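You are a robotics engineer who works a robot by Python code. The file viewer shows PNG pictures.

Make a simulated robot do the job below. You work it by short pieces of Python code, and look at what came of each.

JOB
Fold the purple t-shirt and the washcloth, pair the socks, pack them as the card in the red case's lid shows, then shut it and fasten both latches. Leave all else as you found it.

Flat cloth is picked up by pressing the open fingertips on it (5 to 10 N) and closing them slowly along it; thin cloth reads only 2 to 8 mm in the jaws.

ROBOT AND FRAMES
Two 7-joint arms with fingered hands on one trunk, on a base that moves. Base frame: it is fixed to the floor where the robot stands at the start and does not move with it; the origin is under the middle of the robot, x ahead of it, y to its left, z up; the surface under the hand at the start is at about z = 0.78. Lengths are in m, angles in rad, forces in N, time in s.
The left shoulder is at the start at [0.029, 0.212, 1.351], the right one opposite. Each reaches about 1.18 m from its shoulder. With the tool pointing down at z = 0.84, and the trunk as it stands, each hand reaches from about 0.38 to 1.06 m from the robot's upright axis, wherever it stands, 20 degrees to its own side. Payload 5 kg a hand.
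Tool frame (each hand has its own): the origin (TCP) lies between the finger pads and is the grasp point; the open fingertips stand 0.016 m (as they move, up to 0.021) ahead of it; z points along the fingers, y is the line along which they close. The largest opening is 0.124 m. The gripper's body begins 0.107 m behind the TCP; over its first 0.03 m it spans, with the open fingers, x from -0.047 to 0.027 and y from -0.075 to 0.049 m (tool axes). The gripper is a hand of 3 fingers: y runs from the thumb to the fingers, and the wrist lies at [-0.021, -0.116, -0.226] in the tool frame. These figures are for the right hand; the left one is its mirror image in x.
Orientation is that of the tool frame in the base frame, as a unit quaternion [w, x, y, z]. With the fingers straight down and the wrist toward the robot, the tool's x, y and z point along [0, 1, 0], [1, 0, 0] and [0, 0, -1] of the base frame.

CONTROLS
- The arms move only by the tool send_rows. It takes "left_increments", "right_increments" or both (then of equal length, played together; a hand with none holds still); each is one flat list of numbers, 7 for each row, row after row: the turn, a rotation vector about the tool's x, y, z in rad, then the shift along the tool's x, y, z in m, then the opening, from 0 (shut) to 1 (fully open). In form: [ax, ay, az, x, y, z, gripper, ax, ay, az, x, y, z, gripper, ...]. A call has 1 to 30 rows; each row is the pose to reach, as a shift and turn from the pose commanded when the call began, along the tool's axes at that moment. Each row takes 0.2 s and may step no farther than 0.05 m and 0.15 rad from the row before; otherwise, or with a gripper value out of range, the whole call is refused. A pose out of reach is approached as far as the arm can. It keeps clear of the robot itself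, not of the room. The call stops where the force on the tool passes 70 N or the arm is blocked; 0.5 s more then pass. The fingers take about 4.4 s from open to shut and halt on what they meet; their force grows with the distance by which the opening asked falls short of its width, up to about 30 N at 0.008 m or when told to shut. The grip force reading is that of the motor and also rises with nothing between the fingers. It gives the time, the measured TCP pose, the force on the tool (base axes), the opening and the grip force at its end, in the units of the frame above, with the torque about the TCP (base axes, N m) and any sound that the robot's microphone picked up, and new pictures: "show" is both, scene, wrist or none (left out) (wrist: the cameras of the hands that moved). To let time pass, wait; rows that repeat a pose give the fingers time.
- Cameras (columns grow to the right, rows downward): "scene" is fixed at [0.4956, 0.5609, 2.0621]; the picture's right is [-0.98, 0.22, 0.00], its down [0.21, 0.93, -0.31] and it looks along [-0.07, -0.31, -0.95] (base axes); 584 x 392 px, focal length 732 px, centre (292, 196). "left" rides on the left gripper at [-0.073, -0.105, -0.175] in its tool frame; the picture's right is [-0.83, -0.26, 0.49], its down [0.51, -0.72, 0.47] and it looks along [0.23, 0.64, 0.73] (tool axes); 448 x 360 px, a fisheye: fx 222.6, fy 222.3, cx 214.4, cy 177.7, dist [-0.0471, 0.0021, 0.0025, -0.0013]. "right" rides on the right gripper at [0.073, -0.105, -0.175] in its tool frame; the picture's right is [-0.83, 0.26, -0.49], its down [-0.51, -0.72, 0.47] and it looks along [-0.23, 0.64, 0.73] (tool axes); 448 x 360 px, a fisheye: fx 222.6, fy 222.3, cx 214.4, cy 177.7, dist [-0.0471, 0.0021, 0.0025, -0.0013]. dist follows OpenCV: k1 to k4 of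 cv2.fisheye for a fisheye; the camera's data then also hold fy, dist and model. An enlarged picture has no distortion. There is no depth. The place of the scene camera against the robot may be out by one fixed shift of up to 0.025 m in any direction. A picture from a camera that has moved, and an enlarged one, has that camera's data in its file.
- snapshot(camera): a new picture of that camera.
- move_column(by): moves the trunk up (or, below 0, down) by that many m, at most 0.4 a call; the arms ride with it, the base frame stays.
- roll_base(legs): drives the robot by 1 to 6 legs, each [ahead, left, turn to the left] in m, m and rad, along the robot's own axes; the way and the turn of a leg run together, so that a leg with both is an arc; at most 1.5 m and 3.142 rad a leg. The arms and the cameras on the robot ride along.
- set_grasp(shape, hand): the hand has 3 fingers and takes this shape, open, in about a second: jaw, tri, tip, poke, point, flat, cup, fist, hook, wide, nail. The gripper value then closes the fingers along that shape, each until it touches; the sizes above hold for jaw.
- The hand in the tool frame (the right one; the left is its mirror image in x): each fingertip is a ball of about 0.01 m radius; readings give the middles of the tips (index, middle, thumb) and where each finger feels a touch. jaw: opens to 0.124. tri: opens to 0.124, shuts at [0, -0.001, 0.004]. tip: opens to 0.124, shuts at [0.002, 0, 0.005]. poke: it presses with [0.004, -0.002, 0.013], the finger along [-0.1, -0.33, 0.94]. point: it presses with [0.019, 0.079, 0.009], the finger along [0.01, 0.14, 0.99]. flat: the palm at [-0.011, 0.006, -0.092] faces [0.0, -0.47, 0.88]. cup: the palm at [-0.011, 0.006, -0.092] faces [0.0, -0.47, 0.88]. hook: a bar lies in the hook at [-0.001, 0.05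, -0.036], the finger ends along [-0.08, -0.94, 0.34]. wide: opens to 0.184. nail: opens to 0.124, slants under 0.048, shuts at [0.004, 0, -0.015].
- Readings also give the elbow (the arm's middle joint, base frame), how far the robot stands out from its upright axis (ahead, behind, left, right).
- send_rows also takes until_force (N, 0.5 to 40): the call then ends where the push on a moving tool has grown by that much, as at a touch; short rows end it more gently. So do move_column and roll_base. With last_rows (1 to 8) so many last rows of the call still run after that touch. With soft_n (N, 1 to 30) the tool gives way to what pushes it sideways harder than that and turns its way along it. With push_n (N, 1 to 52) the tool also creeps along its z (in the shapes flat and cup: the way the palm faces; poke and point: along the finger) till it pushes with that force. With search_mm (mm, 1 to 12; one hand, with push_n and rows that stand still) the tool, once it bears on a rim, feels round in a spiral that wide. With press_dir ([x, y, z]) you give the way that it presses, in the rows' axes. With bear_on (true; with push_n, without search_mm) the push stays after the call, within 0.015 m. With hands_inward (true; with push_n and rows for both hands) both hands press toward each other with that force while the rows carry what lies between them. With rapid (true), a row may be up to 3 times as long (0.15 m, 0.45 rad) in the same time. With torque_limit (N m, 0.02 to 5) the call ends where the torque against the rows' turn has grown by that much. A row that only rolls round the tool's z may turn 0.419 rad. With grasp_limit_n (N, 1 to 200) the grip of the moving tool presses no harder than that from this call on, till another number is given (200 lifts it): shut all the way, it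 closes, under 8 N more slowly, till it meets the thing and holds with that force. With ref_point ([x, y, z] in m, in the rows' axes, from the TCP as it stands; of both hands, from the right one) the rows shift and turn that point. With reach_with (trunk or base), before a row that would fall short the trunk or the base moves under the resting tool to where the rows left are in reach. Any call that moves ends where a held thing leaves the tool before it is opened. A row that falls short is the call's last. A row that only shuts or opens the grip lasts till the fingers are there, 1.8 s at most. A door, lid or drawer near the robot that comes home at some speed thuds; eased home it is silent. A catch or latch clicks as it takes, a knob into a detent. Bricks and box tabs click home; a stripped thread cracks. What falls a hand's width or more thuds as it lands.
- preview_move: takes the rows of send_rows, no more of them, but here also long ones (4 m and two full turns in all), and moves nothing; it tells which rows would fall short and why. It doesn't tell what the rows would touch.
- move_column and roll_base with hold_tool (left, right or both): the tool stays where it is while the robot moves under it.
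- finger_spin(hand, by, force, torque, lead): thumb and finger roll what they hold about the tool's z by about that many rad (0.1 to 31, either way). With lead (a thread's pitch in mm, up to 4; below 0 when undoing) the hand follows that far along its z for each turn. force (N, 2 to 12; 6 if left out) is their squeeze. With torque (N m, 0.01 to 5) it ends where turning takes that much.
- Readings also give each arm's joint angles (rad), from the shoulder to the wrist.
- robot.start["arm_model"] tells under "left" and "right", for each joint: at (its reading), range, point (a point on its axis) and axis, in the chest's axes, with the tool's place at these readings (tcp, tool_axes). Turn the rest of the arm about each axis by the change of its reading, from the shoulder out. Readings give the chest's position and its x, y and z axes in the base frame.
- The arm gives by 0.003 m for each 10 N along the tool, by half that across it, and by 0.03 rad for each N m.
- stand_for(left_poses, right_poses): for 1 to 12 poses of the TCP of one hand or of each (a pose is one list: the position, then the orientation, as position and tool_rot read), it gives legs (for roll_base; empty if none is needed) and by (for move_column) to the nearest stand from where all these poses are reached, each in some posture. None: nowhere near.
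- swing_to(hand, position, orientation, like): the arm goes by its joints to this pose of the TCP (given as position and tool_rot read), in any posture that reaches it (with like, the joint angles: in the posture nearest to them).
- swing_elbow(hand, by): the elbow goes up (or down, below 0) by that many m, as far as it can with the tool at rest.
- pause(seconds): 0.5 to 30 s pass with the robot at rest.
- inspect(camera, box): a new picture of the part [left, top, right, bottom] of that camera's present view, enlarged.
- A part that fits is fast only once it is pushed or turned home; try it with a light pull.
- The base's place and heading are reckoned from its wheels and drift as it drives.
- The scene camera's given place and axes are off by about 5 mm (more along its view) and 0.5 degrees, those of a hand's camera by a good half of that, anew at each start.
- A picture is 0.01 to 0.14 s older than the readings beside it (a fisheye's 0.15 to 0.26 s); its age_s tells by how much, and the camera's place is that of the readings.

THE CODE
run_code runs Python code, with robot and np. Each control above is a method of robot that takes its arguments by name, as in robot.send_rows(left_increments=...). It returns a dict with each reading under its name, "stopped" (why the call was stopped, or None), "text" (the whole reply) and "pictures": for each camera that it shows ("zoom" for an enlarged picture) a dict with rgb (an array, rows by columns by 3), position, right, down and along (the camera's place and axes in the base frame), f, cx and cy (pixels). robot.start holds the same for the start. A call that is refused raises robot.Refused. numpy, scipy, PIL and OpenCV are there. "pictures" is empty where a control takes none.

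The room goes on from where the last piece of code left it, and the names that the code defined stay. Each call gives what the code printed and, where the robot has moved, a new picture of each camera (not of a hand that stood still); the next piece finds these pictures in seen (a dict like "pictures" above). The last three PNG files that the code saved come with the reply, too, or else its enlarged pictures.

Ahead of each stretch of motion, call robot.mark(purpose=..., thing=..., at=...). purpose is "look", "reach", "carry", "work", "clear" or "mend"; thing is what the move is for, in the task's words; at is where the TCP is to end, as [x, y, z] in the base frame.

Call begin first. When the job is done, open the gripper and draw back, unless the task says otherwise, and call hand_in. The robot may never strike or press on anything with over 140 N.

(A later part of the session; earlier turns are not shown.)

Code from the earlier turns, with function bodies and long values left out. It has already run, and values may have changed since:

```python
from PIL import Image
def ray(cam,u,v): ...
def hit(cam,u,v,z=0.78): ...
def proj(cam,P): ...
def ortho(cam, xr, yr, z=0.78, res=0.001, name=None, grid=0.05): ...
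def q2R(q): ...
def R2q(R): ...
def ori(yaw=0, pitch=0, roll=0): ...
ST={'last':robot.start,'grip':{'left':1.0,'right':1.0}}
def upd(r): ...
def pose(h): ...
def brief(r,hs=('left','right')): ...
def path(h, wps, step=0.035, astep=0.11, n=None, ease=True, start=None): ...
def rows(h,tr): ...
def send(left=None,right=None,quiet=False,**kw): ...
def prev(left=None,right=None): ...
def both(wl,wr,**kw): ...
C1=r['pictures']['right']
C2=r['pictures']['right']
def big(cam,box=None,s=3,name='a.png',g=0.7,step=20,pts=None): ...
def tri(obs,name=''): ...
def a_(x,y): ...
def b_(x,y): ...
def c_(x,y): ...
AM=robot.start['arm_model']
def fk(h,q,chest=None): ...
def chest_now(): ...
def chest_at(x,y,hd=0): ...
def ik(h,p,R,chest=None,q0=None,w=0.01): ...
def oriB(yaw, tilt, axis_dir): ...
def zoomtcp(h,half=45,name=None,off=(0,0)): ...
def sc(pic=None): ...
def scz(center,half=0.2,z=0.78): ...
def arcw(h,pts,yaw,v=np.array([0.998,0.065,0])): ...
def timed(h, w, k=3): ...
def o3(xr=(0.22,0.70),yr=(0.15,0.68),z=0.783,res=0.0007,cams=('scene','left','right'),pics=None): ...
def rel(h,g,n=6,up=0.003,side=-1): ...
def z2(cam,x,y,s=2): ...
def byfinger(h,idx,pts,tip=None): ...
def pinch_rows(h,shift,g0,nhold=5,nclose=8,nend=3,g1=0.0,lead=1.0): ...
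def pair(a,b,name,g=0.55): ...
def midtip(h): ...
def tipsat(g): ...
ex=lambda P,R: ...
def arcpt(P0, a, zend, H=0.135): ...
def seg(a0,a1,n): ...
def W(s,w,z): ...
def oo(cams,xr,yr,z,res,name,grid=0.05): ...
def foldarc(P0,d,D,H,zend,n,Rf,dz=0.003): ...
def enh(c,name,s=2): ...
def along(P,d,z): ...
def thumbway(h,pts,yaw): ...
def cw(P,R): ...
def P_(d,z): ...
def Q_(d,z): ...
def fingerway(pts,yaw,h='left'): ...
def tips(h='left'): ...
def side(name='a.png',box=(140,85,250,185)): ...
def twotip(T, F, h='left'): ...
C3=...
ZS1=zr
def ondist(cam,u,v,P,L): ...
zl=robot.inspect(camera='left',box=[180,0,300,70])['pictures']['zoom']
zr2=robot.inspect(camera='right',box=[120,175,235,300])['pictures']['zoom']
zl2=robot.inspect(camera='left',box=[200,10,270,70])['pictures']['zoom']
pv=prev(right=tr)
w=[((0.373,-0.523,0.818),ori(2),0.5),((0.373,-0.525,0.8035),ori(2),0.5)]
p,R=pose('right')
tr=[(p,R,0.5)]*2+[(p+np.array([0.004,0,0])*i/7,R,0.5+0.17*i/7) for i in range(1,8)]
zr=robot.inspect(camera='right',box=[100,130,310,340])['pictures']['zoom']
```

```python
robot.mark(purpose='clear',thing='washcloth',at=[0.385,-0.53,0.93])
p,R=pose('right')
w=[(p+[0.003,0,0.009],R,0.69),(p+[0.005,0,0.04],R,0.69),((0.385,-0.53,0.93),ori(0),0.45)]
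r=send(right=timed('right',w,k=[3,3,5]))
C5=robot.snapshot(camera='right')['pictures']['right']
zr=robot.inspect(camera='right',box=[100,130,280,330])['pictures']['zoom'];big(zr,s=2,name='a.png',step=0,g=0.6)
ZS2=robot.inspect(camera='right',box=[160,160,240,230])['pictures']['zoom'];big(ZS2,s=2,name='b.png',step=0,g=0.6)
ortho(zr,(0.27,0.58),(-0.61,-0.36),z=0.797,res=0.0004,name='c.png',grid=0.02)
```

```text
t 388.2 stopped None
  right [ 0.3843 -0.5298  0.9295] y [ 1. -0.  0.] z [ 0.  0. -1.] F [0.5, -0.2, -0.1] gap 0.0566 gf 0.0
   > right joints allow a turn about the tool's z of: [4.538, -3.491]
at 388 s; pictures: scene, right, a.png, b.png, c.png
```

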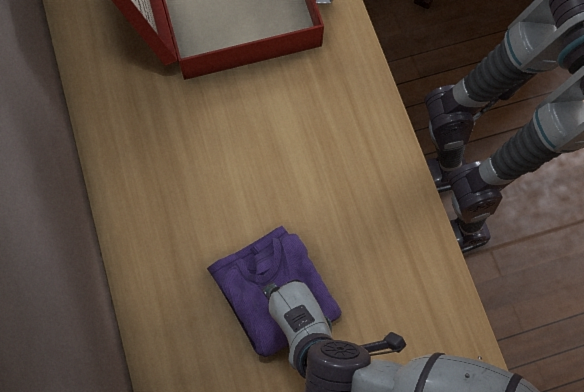

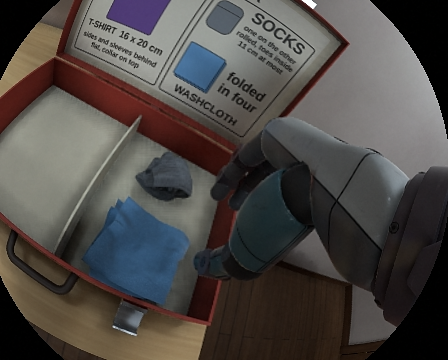

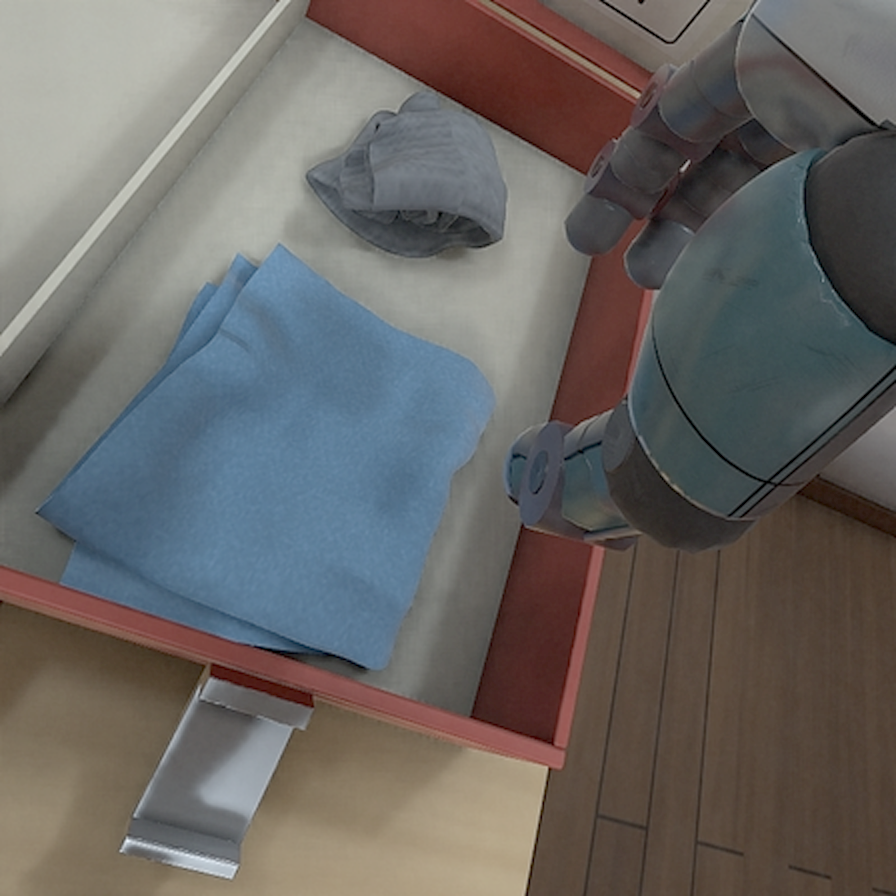

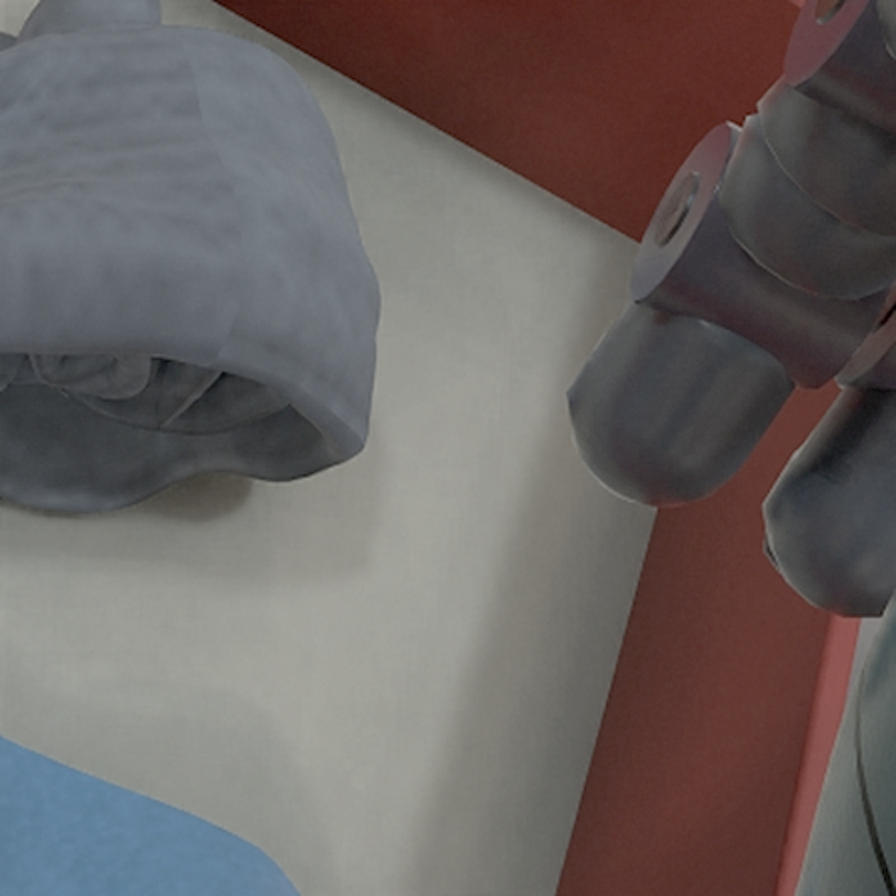

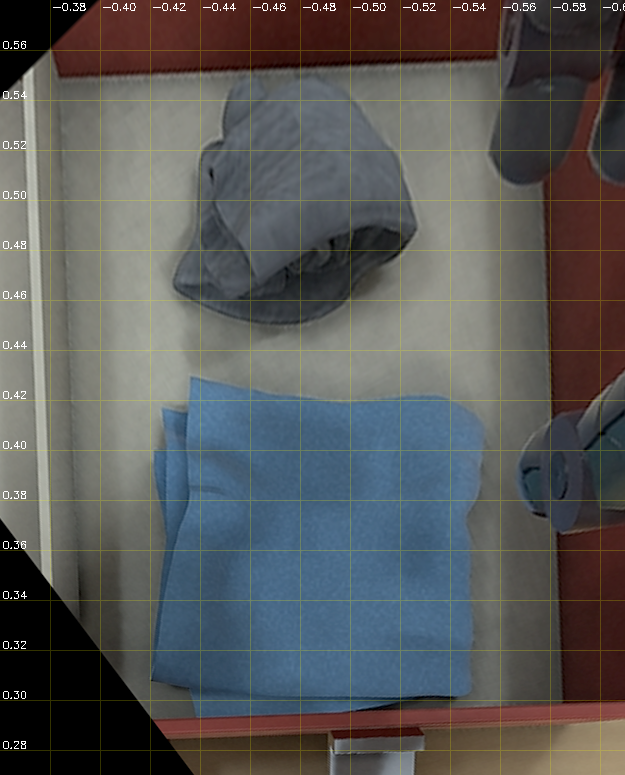

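```python
A=tri([z2(ZS1,468,600),z2(zr,307,176)],'apex corner')
B=tri([z2(ZS1,655,552),z2(zr,378,205)],'cuff corner')
Fc=hit(zr,503/2,235/2,0.812); print('front corner',Fc,np.linalg.norm(Fc-A))
L=robot.snapshot(camera='left')['pictures']['left']
zl=robot.inspect(camera='left',box=[150,110,330,290])['pictures']['zoom'];big(zl,s=2,name='a.png',step=0,g=0.55)
zs=scz((0.47,0.31),0.16)
oo([zs,zl],(0.33,0.63),(0.16,0.46),0.797,0.0006,'b.png',grid=0.02)
pair(C3,C2 if isinstance(C2,dict) and 'rgb' in C2 else L,'c.png')
print({k:v for k,v in ST['last'].items() if 'stand' in k or 'base' in k or 'elbow' in k})
```

```text
apex corner [ 0.4682 -0.4286  0.7911] [1.1 1.1]
cuff corner [ 0.4468 -0.4622  0.8325] [1.7 1.7]
front corner [ 0.4805 -0.5235  0.812 ] 0.09802507363713789
{'left_elbow': [0.072, 0.6859, 1.2731], 'right_elbow': [-0.1412, -0.5009, 0.9912], 'stands out': [0.59, 0.26, 0.74, 0.64]}
at 388 s; pictures: a.png, b.png, c.png
```

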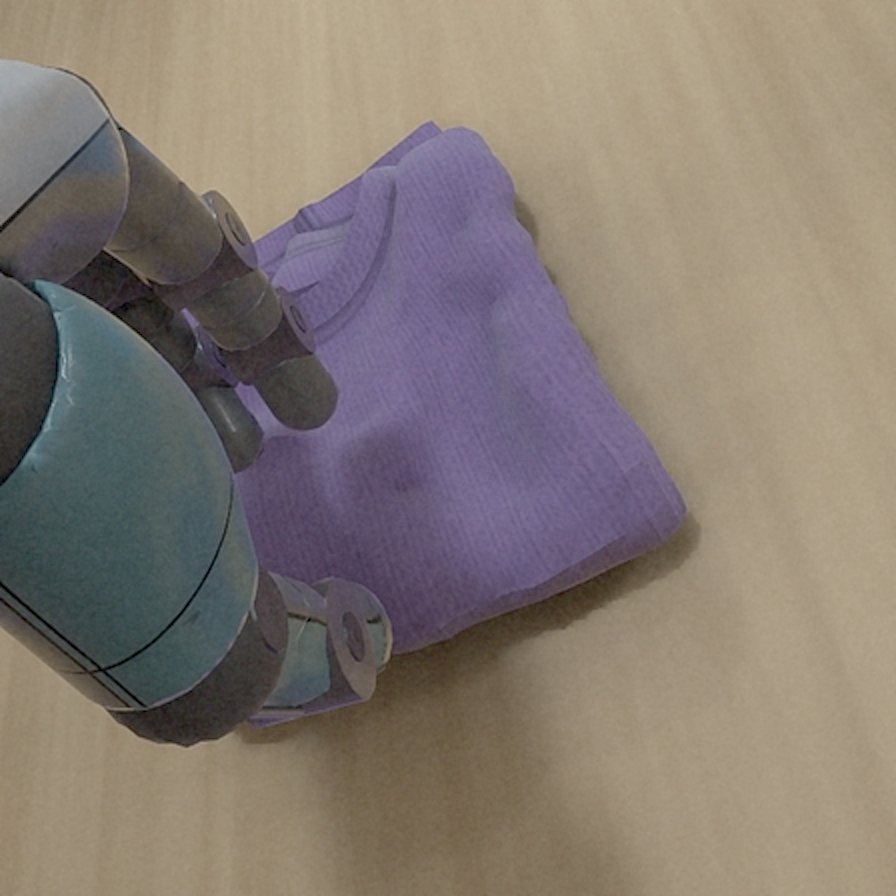

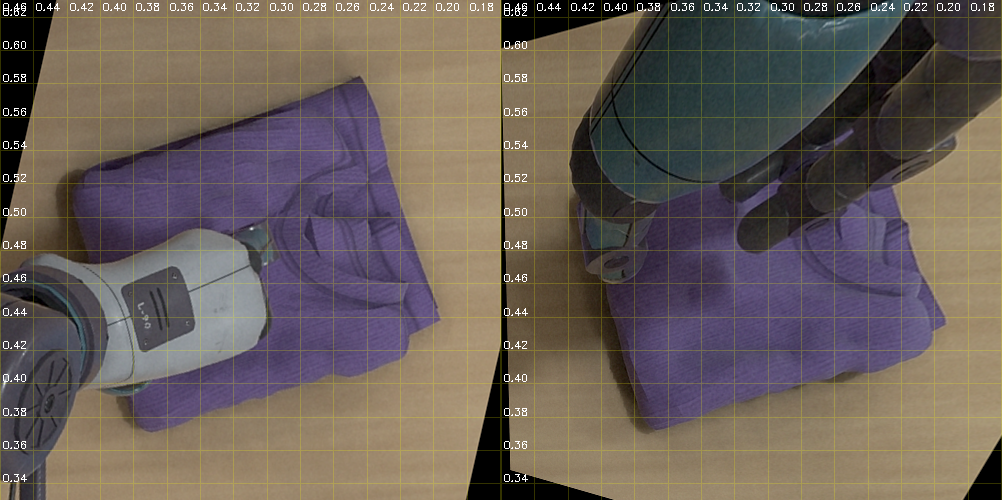

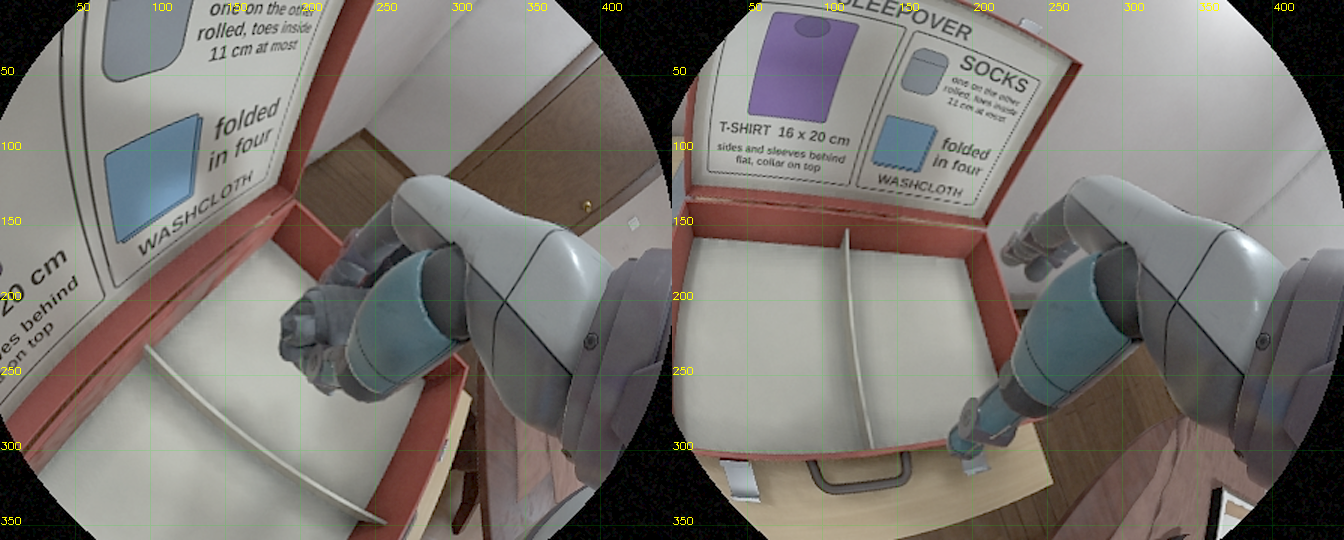

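```python
print(C2['position'],C3['position'],L['position'])
ims=[]
for z_ in (0.74,):
    ims.append(np.hstack([ortho(c_,(-0.6,0.7),(-1.5,-0.4),z=z_,res=0.0025,grid=0.1) for c_ in (C2,C3,L)]))
Image.fromarray(np.vstack(ims)).save('a.png')
zl3=robot.inspect(camera='left',box=[250,0,400,110])['pictures']['zoom'];big(zl3,s=2,name='b.png',step=0,g=0.5)
big(C1,s=2,name='c.png',g=0.5,step=50)
```

```text
[ 0.2754 -0.3154  1.164 ] [ 0.5065 -0.3288  1.0896] [0.3472 0.4552 1.05  ]
at 388 s; pictures: a.png, b.png, c.png
```

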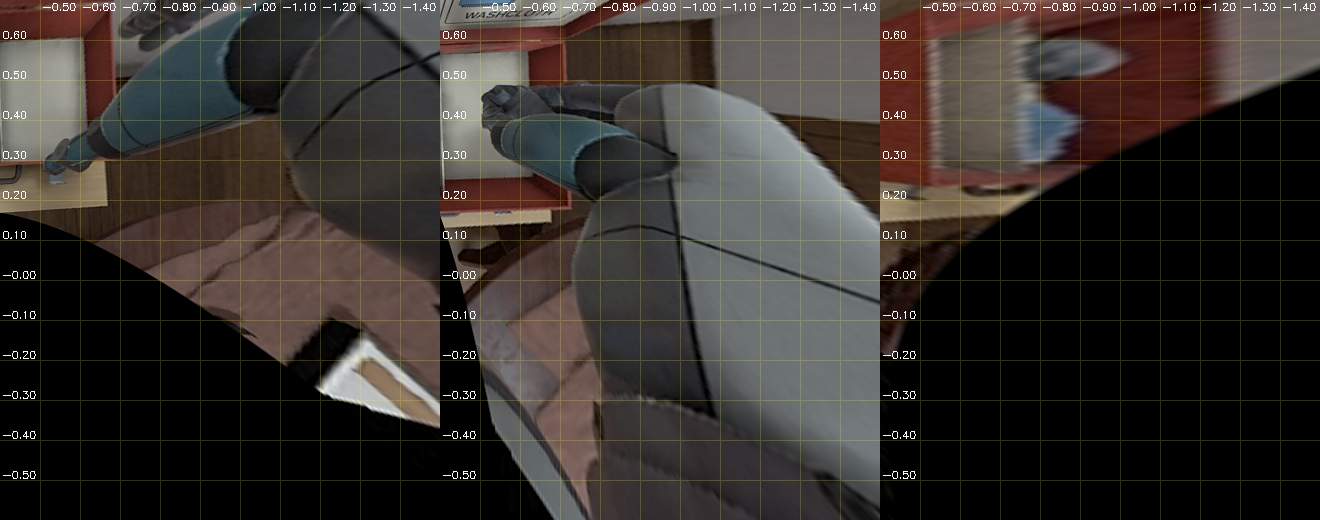

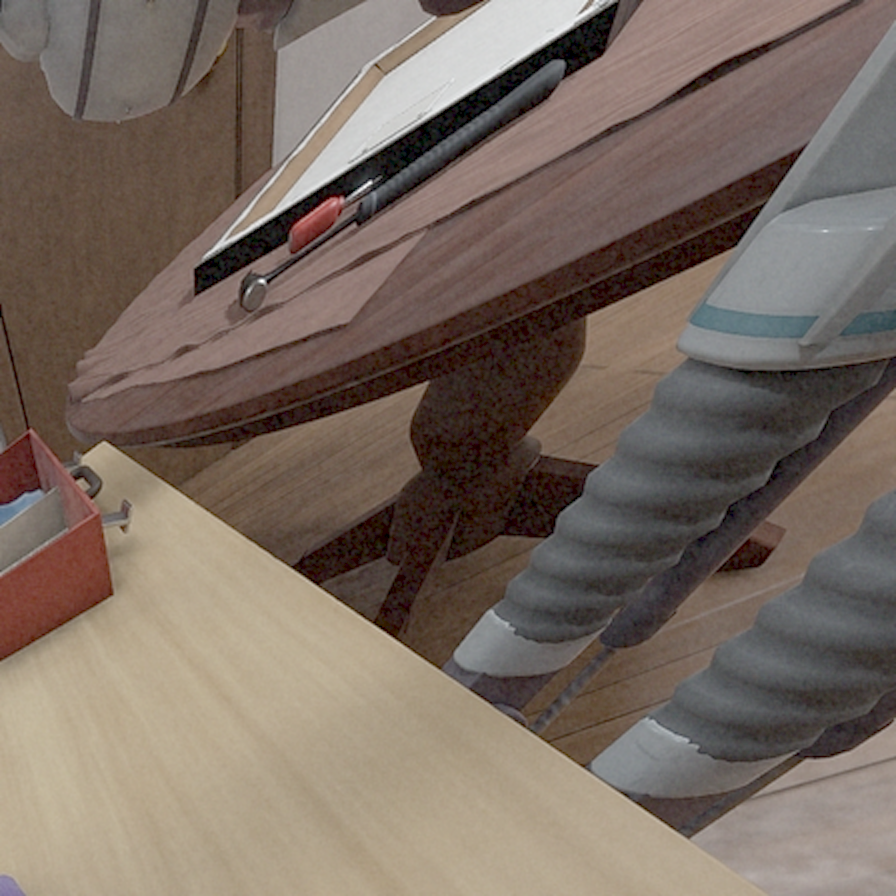

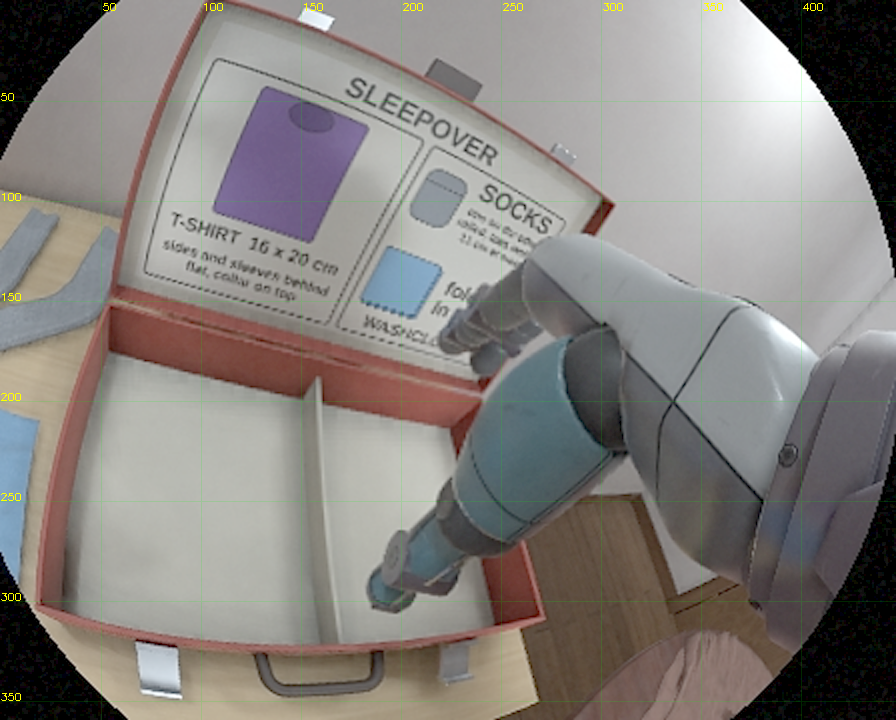

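```python
from scipy.optimize import least_squares
obs=[(zl3,u_/2,v_/2) for u_,v_ in [(75,415),(150,425),(300,385),(450,315),(600,235),(780,150)]]
big(C3,box=[280,200,400,360],s=5,name='a.png',g=0.5,step=20)
big(C2,box=[240,250,400,360],s=5,name='b.png',g=0.5,step=20)
for z_ in (0.72,0.76,0.80):
    print(z_,[hit(c_,u_,v_,z_)[:2].round(2).tolist() for c_,u_,v_ in obs])
S=robot.snapshot(camera='scene')['pictures']['scene']
print(hit(sc(S),425,3,0.03),hit(sc(S),440,95,0.45),hit(sc(S),470,195,0.45))
zl4=robot.inspect(camera='left',box=[330,20,447,200])['pictures']['zoom'];big(zl4,s=2,name='c.png',step=0,g=0.5)
```

```text
0.72 [[0.17, -1.19], [0.1, -0.81], [-0.04, -0.57], [-0.16, -0.5], [-0.26, -0.46], [-0.34, -0.41]]
0.76 [[0.19, -0.99], [0.13, -0.65], [0.01, -0.45], [-0.1, -0.38], [-0.18, -0.35], [-0.26, -0.31]]
0.8 [[0.21, -0.79], [0.16, -0.5], [0.06, -0.32], [-0.03, -0.27], [-0.11, -0.24], [-0.17, -0.2]]
[-0.2059 -0.6437  0.03  ] [-0.0248 -0.1395  0.45  ] [-0.0208  0.1222  0.45  ]
at 388 s; pictures: a.png, b.png, c.png
```

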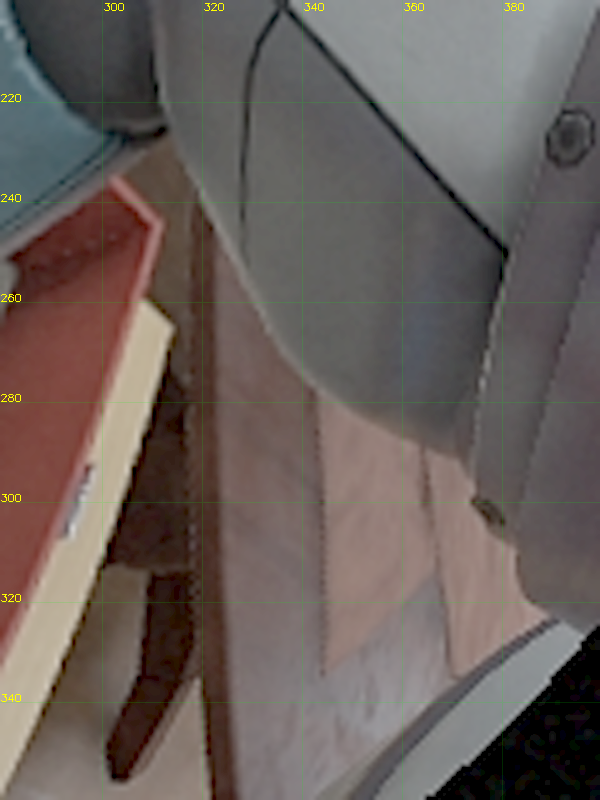

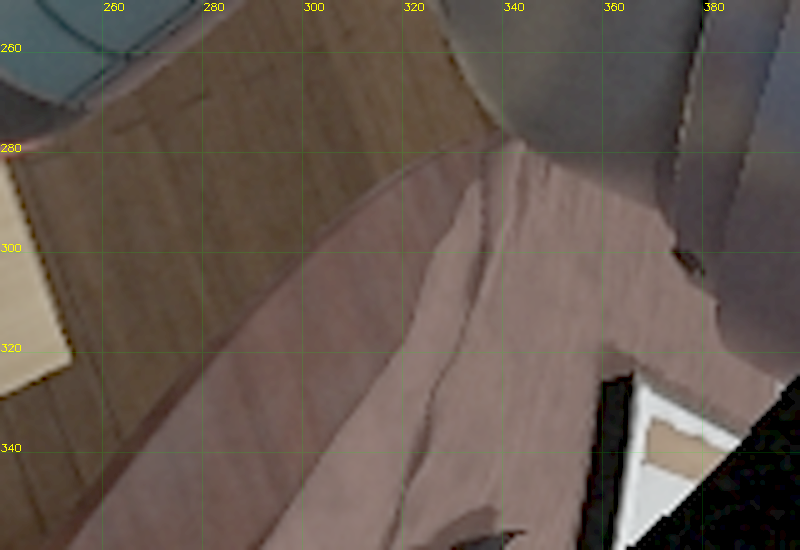

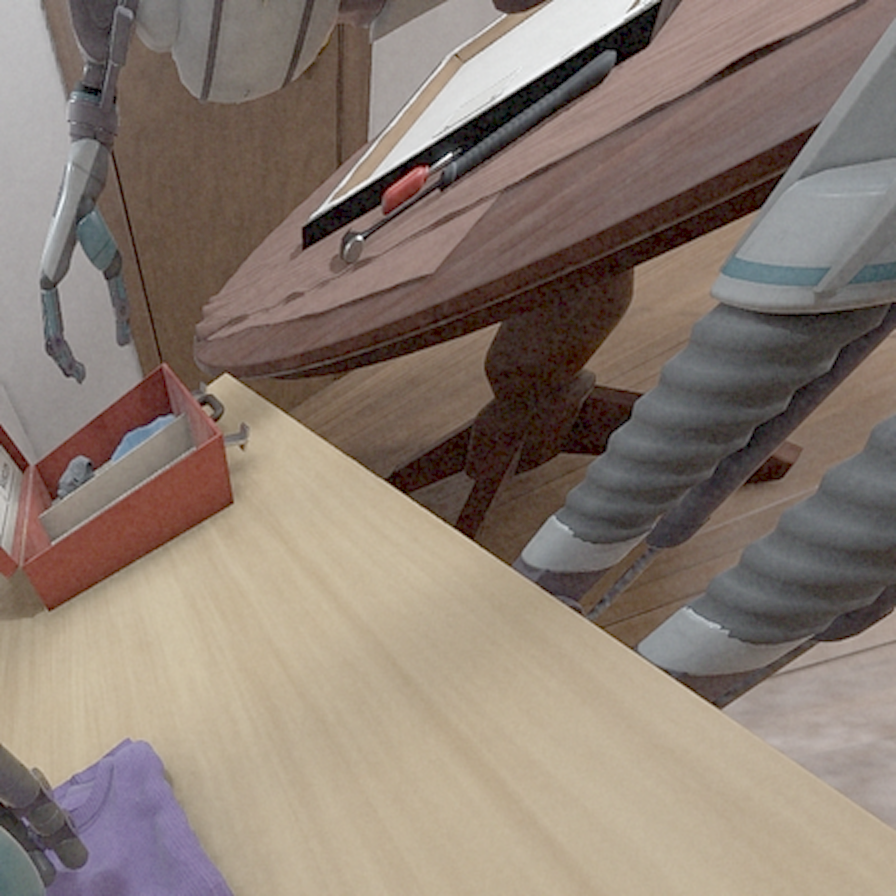

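```python
obs=[(zl3,u_/2,v_/2) for u_,v_ in [(75,415),(150,425),(300,385),(450,315),(600,235),(780,150)]]
obs+=[(C3,322,250),(C3,323,300),(C3,325,340),(C3,326,358)]
obs+=[(C2,254,358),(C2,280,323),(C2,300,300),(C2,320,284),(C2,338,277)]
def f_(x):
    return [np.linalg.norm(hit(c_,u_,v_,x[3])[:2]-x[:2])-x[2] for c_,u_,v_ in obs]
s_=least_squares(f_,[-0.4,-0.95,0.6,0.76]); print(s_.x, np.round(s_.fun,3))
RT=s_.x
print({k:robot.start[k] for k in robot.start if 'stand' in k})
```

```text
[-0.4891 -0.9844  0.6872  0.7511] [-0.008 -0.008  0.018  0.004 -0.014  0.003 -0.005 -0.003 -0.001  0.003
 -0.002  0.001  0.004  0.005  0.005]
{'stands out': [0.7, 0.26, 0.72, 0.38]}
at 388 s; pictures: none, as the robot has not moved
```

```python
W=[ex((0.45,0.379,0.80),ori(-71,5)),ex((0.47,0.32,0.92),ori(-66,12)),ex((0.48,0.22,1.06),ori(-50,15)),ex((0.47,0.0,1.08),ori(-20,15)),ex((0.47,-0.265,1.08),ori(2,15)),ex((0.49,-0.265,0.98),ori(2,15)),ex((0.42,-0.265,0.92),ori(2,15)),ex((0.36,-0.267,0.85),ori(2,8)),ex((0.35,-0.268,0.81),ori(2,0))]
pv=robot.preview_move(left_increments=rows('left',W)); print(pv['text'])
def chk(h,W,chest=None,q0=None):
    q=np.array(ST['last'][h+'_joint angles']) if q0 is None else q0
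    rg=np.array(AM[h]['range'])
    for P,R,*_ in W:
        q,e1,e2,pts=ik(h,P,R,chest,q0=q)
        m=np.minimum(q-rg[:,0],rg[:,1]-q)
        print(np.round(P,3),'q',q.round(2),'err %.3f %.2f'%(e1,e2),'margin %.2f j%d'%(m.min(),m.argmin()+1),'elbow',pts[3].round(2),'wrist',pts[5].round(2))
    return q
chk('left',W)
```

```text
every row is in reach
left fingertips at the last pose, as now bent (base frame): [[0.381, -0.277, 0.806], [0.38, -0.252, 0.806], [0.318, -0.27, 0.808]]
[0.45  0.379 0.8  ] q [ 1.13  1.26 -1.46  1.71  2.08 -0.64 -1.28] err 0.000 0.00 margin 0.78 j5 elbow [0.08 0.68 1.24] wrist [0.43 0.51 1.01]
[0.47 0.32 0.92] q [ 1.23  1.32 -1.42  1.9   2.05 -0.59 -1.03] err 0.000 0.00 margin 0.61 j4 elbow [0.07 0.69 1.27] wrist [0.42 0.47 1.12]
[0.48 0.22 1.06] q [ 1.31  1.3  -1.26  2.2   1.34 -0.6   0.03] err 0.000 0.00 margin 0.31 j4 elbow [0.08 0.68 1.28] wrist [0.39 0.36 1.25]
[0.47 0.   1.08] q [ 1.23  0.67 -1.18  2.36  0.42 -1.49  1.1 ] err 0.000 0.00 margin 0.16 j4 elbow [0.28 0.5  1.14] wrist [0.32 0.08 1.27]
[ 0.47  -0.265  1.08 ] q [ 1.31 -0.06 -1.34  1.86  0.14 -1.98  1.42] err 0.000 0.00 margin 0.03 j6 elbow [0.36 0.17 1.13] wrist [ 0.3  -0.25  1.27]
[ 0.49  -0.265  0.98 ] q [ 1.22 -0.02 -1.44  1.76  0.07 -1.82  1.48] err 0.000 0.00 margin 0.19 j6 elbow [0.34 0.19 1.09] wrist [ 0.32 -0.25  1.17]
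[ 0.42  -0.265  0.92 ] q [ 1.13 -0.02 -1.55  1.82 -0.02 -1.87  1.57] err 0.000 0.00 margin 0.14 j6 elbow [0.31 0.19 1.05] wrist [ 0.25 -0.25  1.11]
[ 0.36  -0.267  0.85 ] q [ 1.02 -0.02 -1.59  1.8  -0.   -1.85  1.61] err 0.000 0.00 margin 0.16 j6 elbow [0.27 0.19 1.01] wrist [ 0.21 -0.25  1.06]
[ 0.35  -0.268  0.81 ] q [ 0.98 -0.01 -1.55  1.74  0.09 -1.78  1.59] err 0.000 0.00 margin 0.23 j6 elbow [0.26 0.19 1.  ] wrist [ 0.23 -0.25  1.04]
at 388 s; pictures: scene
```

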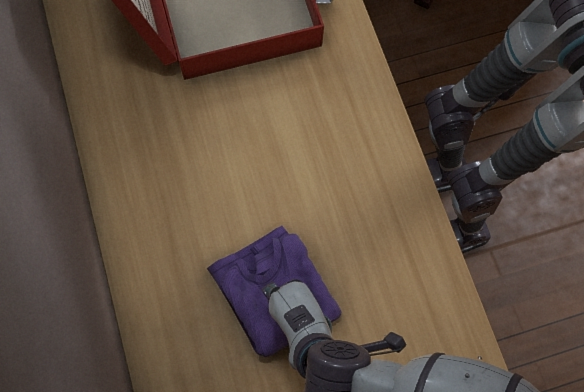

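```python
YW=-72; d=np.array([np.cos(np.radians(YW)),np.sin(np.radians(YW)),0])
robot.mark(purpose='reach',thing='purple t-shirt',at=[0.451,0.380,0.803])
r=send(left=path('left',[((0.451,0.381,0.835),ori(YW,5),0.34),((0.451,0.381,0.809),ori(YW,7),0.34)],n=7))
robot.mark(purpose='work',thing='purple t-shirt',at=[0.455,0.367,0.80])
tr=pinch_rows('left',0.014*d,0.34,nhold=5,nclose=14)
r=send(left=tr,push_n=8,grasp_limit_n=22)
print(tips())
zl=robot.inspect(camera='left',box=[150,110,330,290])['pictures']['zoom'];big(zl,s=2,name='a.png',step=0,g=0.55)
zs=scz((0.47,0.31),0.16);big(zs,s=1.5,name='b.png',step=0,g=0.6)
```

```text
t 390.2 stopped None
  left [0.4512 0.3807 0.8094] y [ 0.31 -0.94  0.12] z [ 0.04 -0.11 -0.99] F [0.1, 0.4, 1.5] gap 0.0418 gf 0.1
   > left joints allow a turn about the tool's z of: [2.443, -0.349]
t 394.9 stopped None
  left [0.4563 0.3658 0.8048] y [ 0.3  -0.94  0.13] z [ 0.04 -0.12 -0.99] F [-1.0, -0.4, 8.4] gap 0.0081 gf 22.2
   > left_mean force: [-0.82, -0.42, 7.98]
   > right_mean force: [0.42, -0.08, -0.04]
   > left joints allow a turn about the tool's z of: [2.443, -0.349]
[[0.4527 0.3516 0.8019]
 [0.4742 0.3595 0.804 ]
 [0.4523 0.373  0.8028]]
at 396 s; pictures: scene, left, a.png, b.png
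```

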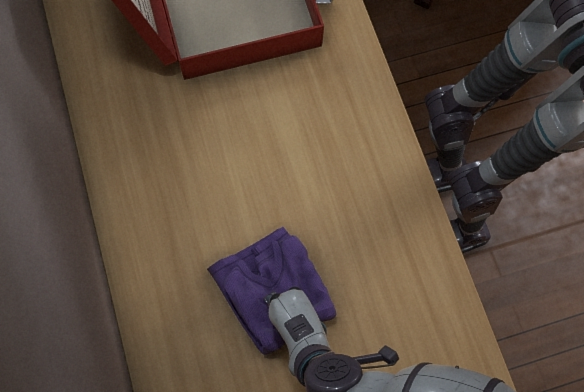

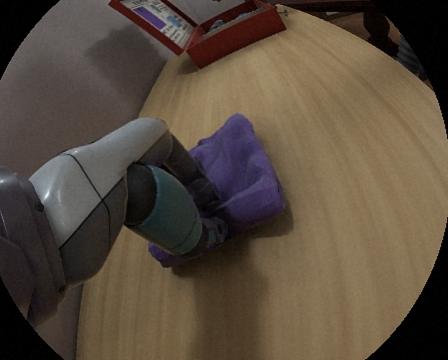

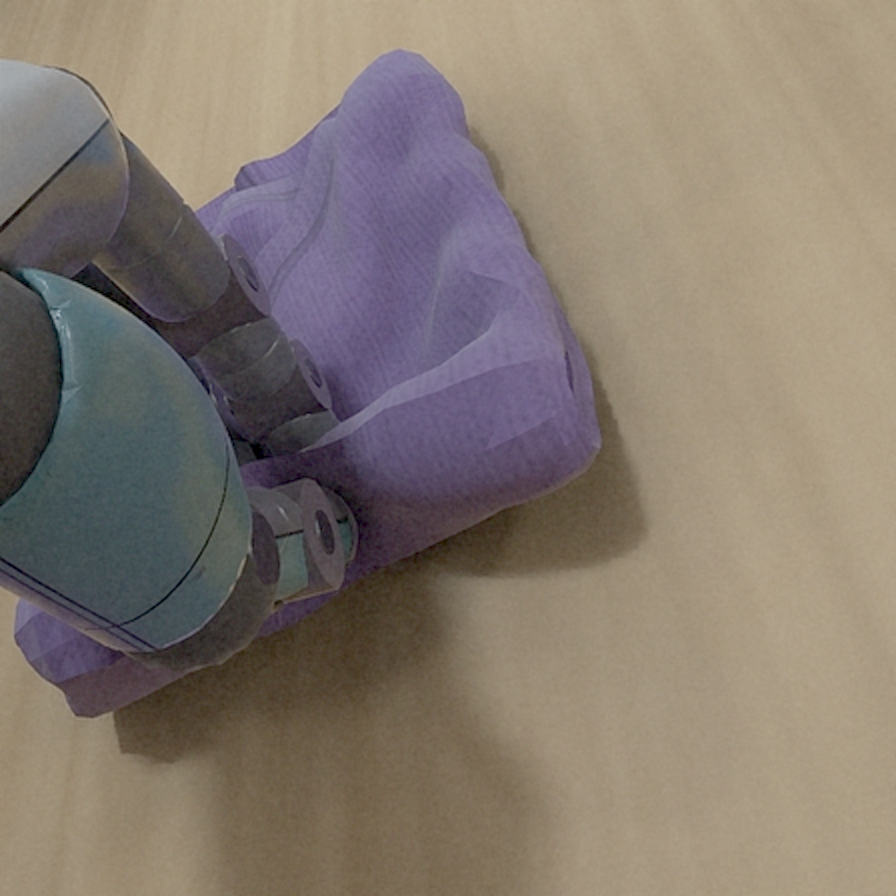

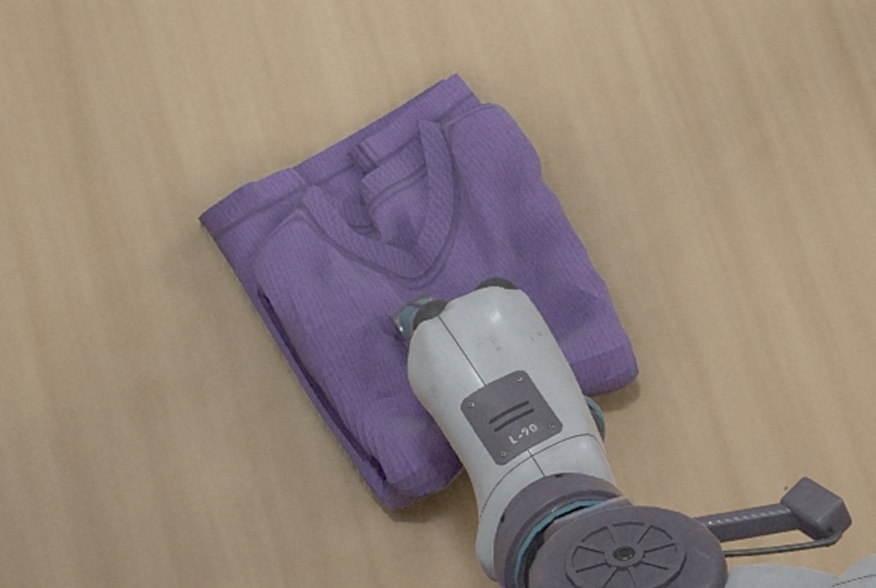

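```python
robot.mark(purpose='carry',thing='purple t-shirt',at=[0.357,-0.266,0.812])
p,R=pose('left')
w=[(p+[0,0,0.025]+0.002*d,ori(YW,10),0),(p+[0,0,0.085]+0.025*d,ori(YW,15),0)]
r=send(left=timed('left',w,k=[3,5]))
zl=robot.inspect(camera='left',box=[130,110,350,330])['pictures']['zoom'];big(zl,s=2,name='a.png',step=0,g=0.55)
zs=scz((0.47,0.31),0.16);big(zs,s=1.5,name='b.png',step=0,g=0.6)
```

```text
t 397.9 stopped None
  left [0.4632 0.3431 0.8868] y [ 0.3  -0.92  0.26] z [ 0.07 -0.25 -0.97] F [0.0, -0.1, -0.5] gap 0.0048 gf 21.8
   > left joints allow a turn about the tool's z of: [2.443, -0.349]
at 398 s; pictures: scene, left, a.png, b.png
```

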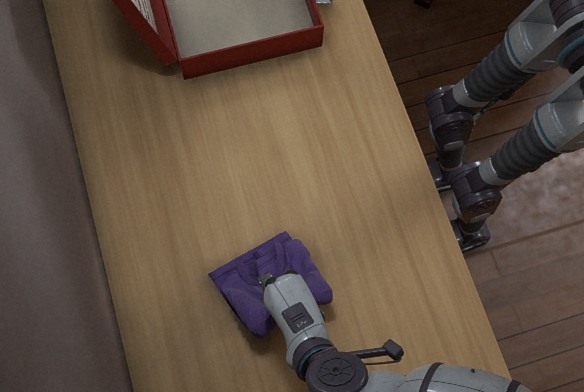

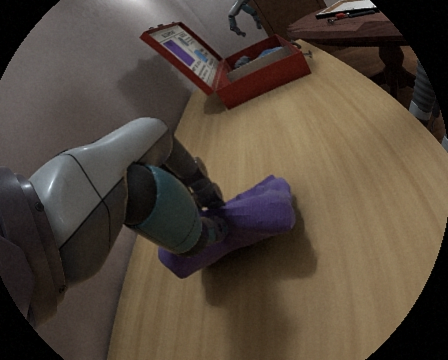

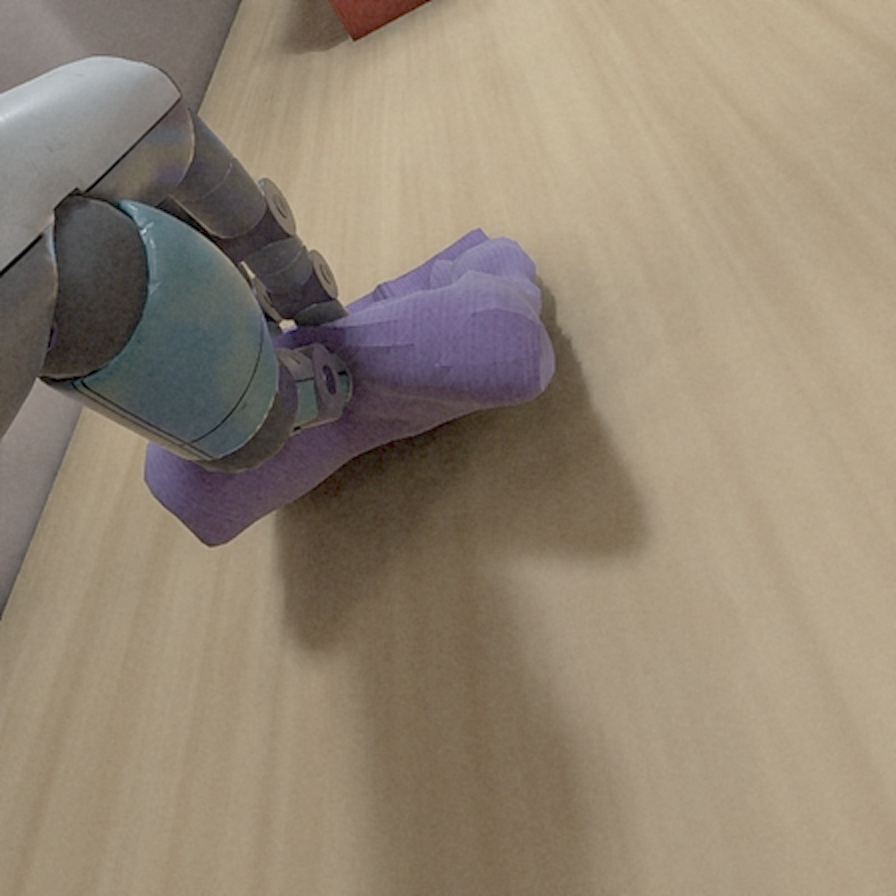

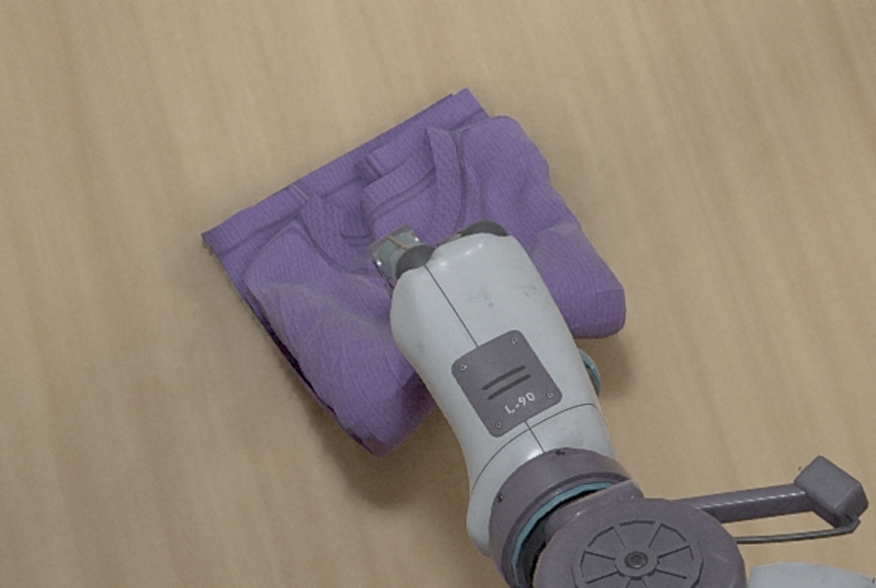

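```python
p0=np.array([0.4563,0.3658,0.8048])
w=[(p0+[0,0,0.135]+0.065*d,ori(-70,16),0),(p0+[0,0,0.185]+0.125*d,ori(-66,16),0)]
r=send(left=timed('left',w,k=[4,5]),grasp_limit_n=30)
zl=robot.inspect(camera='left',box=[130,130,350,350])['pictures']['zoom'];big(zl,s=2,name='a.png',step=0,g=0.55)
zs=scz((0.48,0.22),0.18);big(zs,s=1.5,name='b.png',step=0,g=0.6)
```

```text
t 400.5 stopped None
  left [0.4956 0.2464 0.9899] y [ 0.39 -0.88  0.27] z [ 0.11 -0.25 -0.96] F [-0.3, 0.2, -0.5] gap 0.0 gf 29.8
   > left joints allow a turn about the tool's z of: [2.793, -0.175]
at 401 s; pictures: scene, left, a.png, b.png
```

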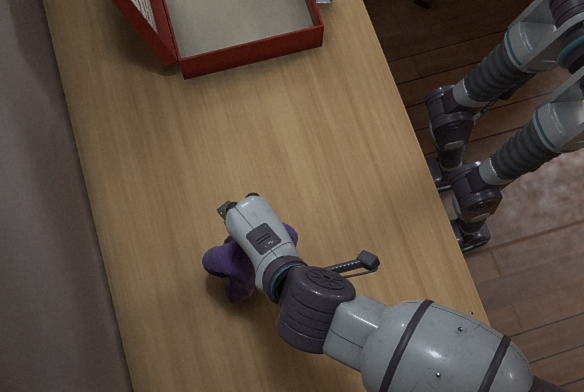

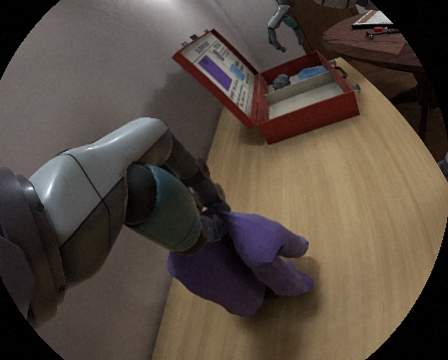

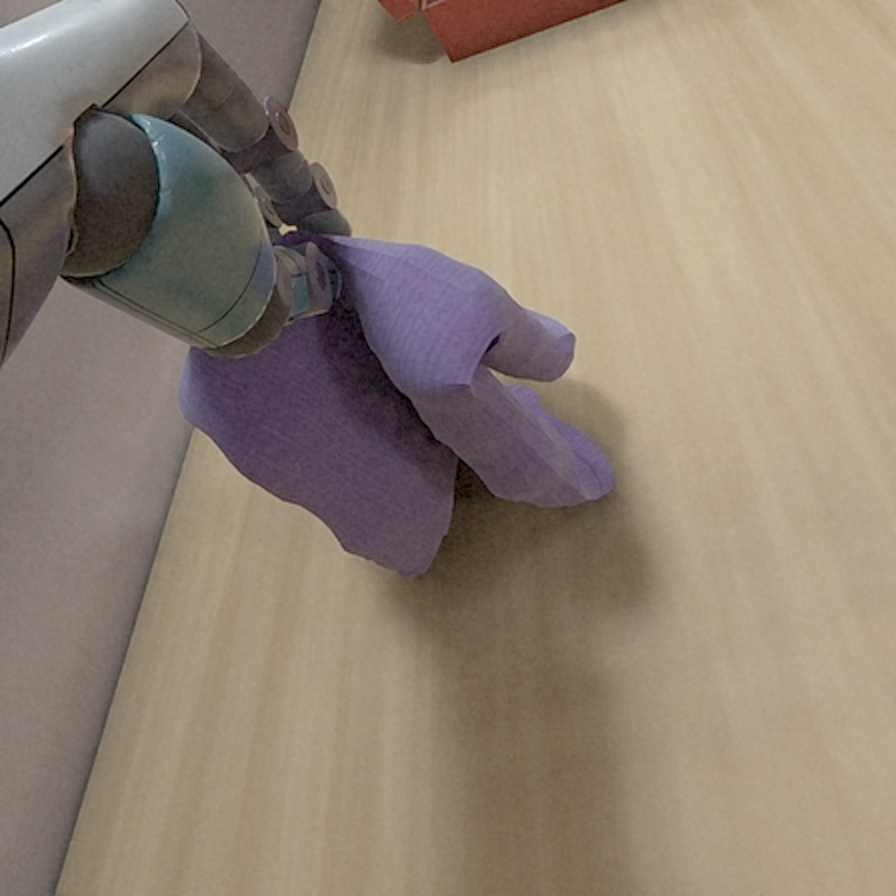

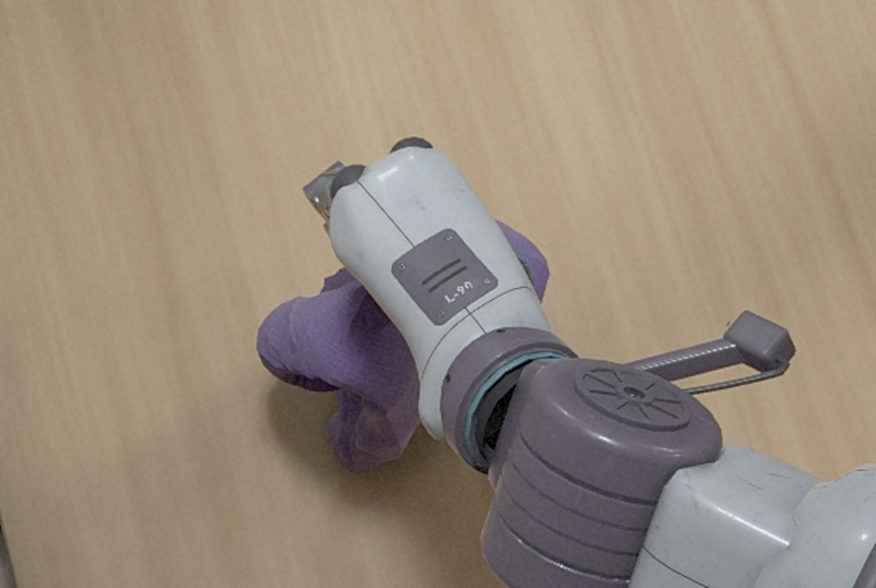

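```python
p,R=pose('left'); print(p,tips())
tri([z2(zl,420,572),z2(zs,352,470,1.5)],'hem left corner')
tri([z2(zl,182,400),z2(zs,258,345,1.5)],'fold left corner')
for nm,(u_,v_),L_ in (('hem right',(610,490),0.2),('hem right b',(525,390),0.19),('hem right c',(510,497),0.19),('shoulder right',(572,345),0.16),('fold right',(470,385),0.09),('hem left',(420,572),0.2)):
    print(nm,ondist(zl,u_/2,v_/2,p,L_)[1], hit(zl,u_/2,v_/2,0.785))
Rr=robot.snapshot(camera='right')['pictures']['right']; print(proj(Rr,[p]))
```

```text
[0.4956 0.2464 0.9899] [[0.4901 0.2329 0.9885]
 [0.5139 0.2422 0.9892]
 [0.4926 0.2506 0.9866]]
hem left corner [0.5531 0.3045 0.7606] [2.4 2.4]
fold left corner [0.5802 0.2758 0.9533] [6.1 6.1]
hem right [0.4383 0.2613 0.7989] [0.4413 0.2575 0.785 ]
hem right b [0.4764 0.2152 0.8035] [0.4826 0.2074 0.785 ]
hem right c [0.4857 0.2694 0.8016] [0.4916 0.2652 0.785 ]
shoulder right [0.439  0.2102 0.8447] [0.454  0.1803 0.785 ]
fold right [0.4644 0.2563 0.9061] [0.5171 0.2042 0.785 ]
hem left [0.5315 0.3083 0.8031] [0.5406 0.3058 0.785 ]
[[-21.5511  -5.6503]]
at 402 s; pictures: none, as the robot has not moved
```

```python
robot.mark(purpose='mend',thing='purple t-shirt',at=[0.41,0.457,0.812])
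d=np.array([np.cos(np.radians(-68)),np.sin(np.radians(-68)),0])
p,R=pose('left')
def at(s_,z_): q_=p-d*s_; q_[2]=z_; return q_
w=[(at(0.05,0.983),ori(-67,17),0),(at(0.10,0.968),ori(-68,18),0),(at(0.15,0.93),ori(-68,17),0),(at(0.19,0.875),ori(-68,14),0),(at(0.218,0.828),ori(-68,10),0),(at(0.226,0.816),ori(-68,8),0)]
tr=timed('left',w,k=[4,3,3,3,3,2])
pv=prev(left=tr)
if 'every row' in pv['text']:
    r=send(left=tr)
    zl=robot.inspect(camera='left',box=[130,100,350,320])['pictures']['zoom'];big(zl,s=2,name='a.png',step=0,g=0.55)
    zs=scz((0.45,0.36),0.16);big(zs,s=1.5,name='b.png',step=0,g=0.6)
```

```text
every row is in reach
left fingertips at the last pose, as now bent (base frame): [[0.404, 0.441, 0.812], [0.428, 0.452, 0.813], [0.408, 0.46, 0.813]]
t 406.6 stopped None
  left [0.4105 0.4556 0.8154] y [ 0.37 -0.92  0.14] z [ 0.05 -0.13 -0.99] F [0.4, -0.5, 0.9] gap 0.0 gf 29.7
   > left joints allow a turn about the tool's z of: [2.443, -0.524]
at 407 s; pictures: scene, left, a.png, b.png
```

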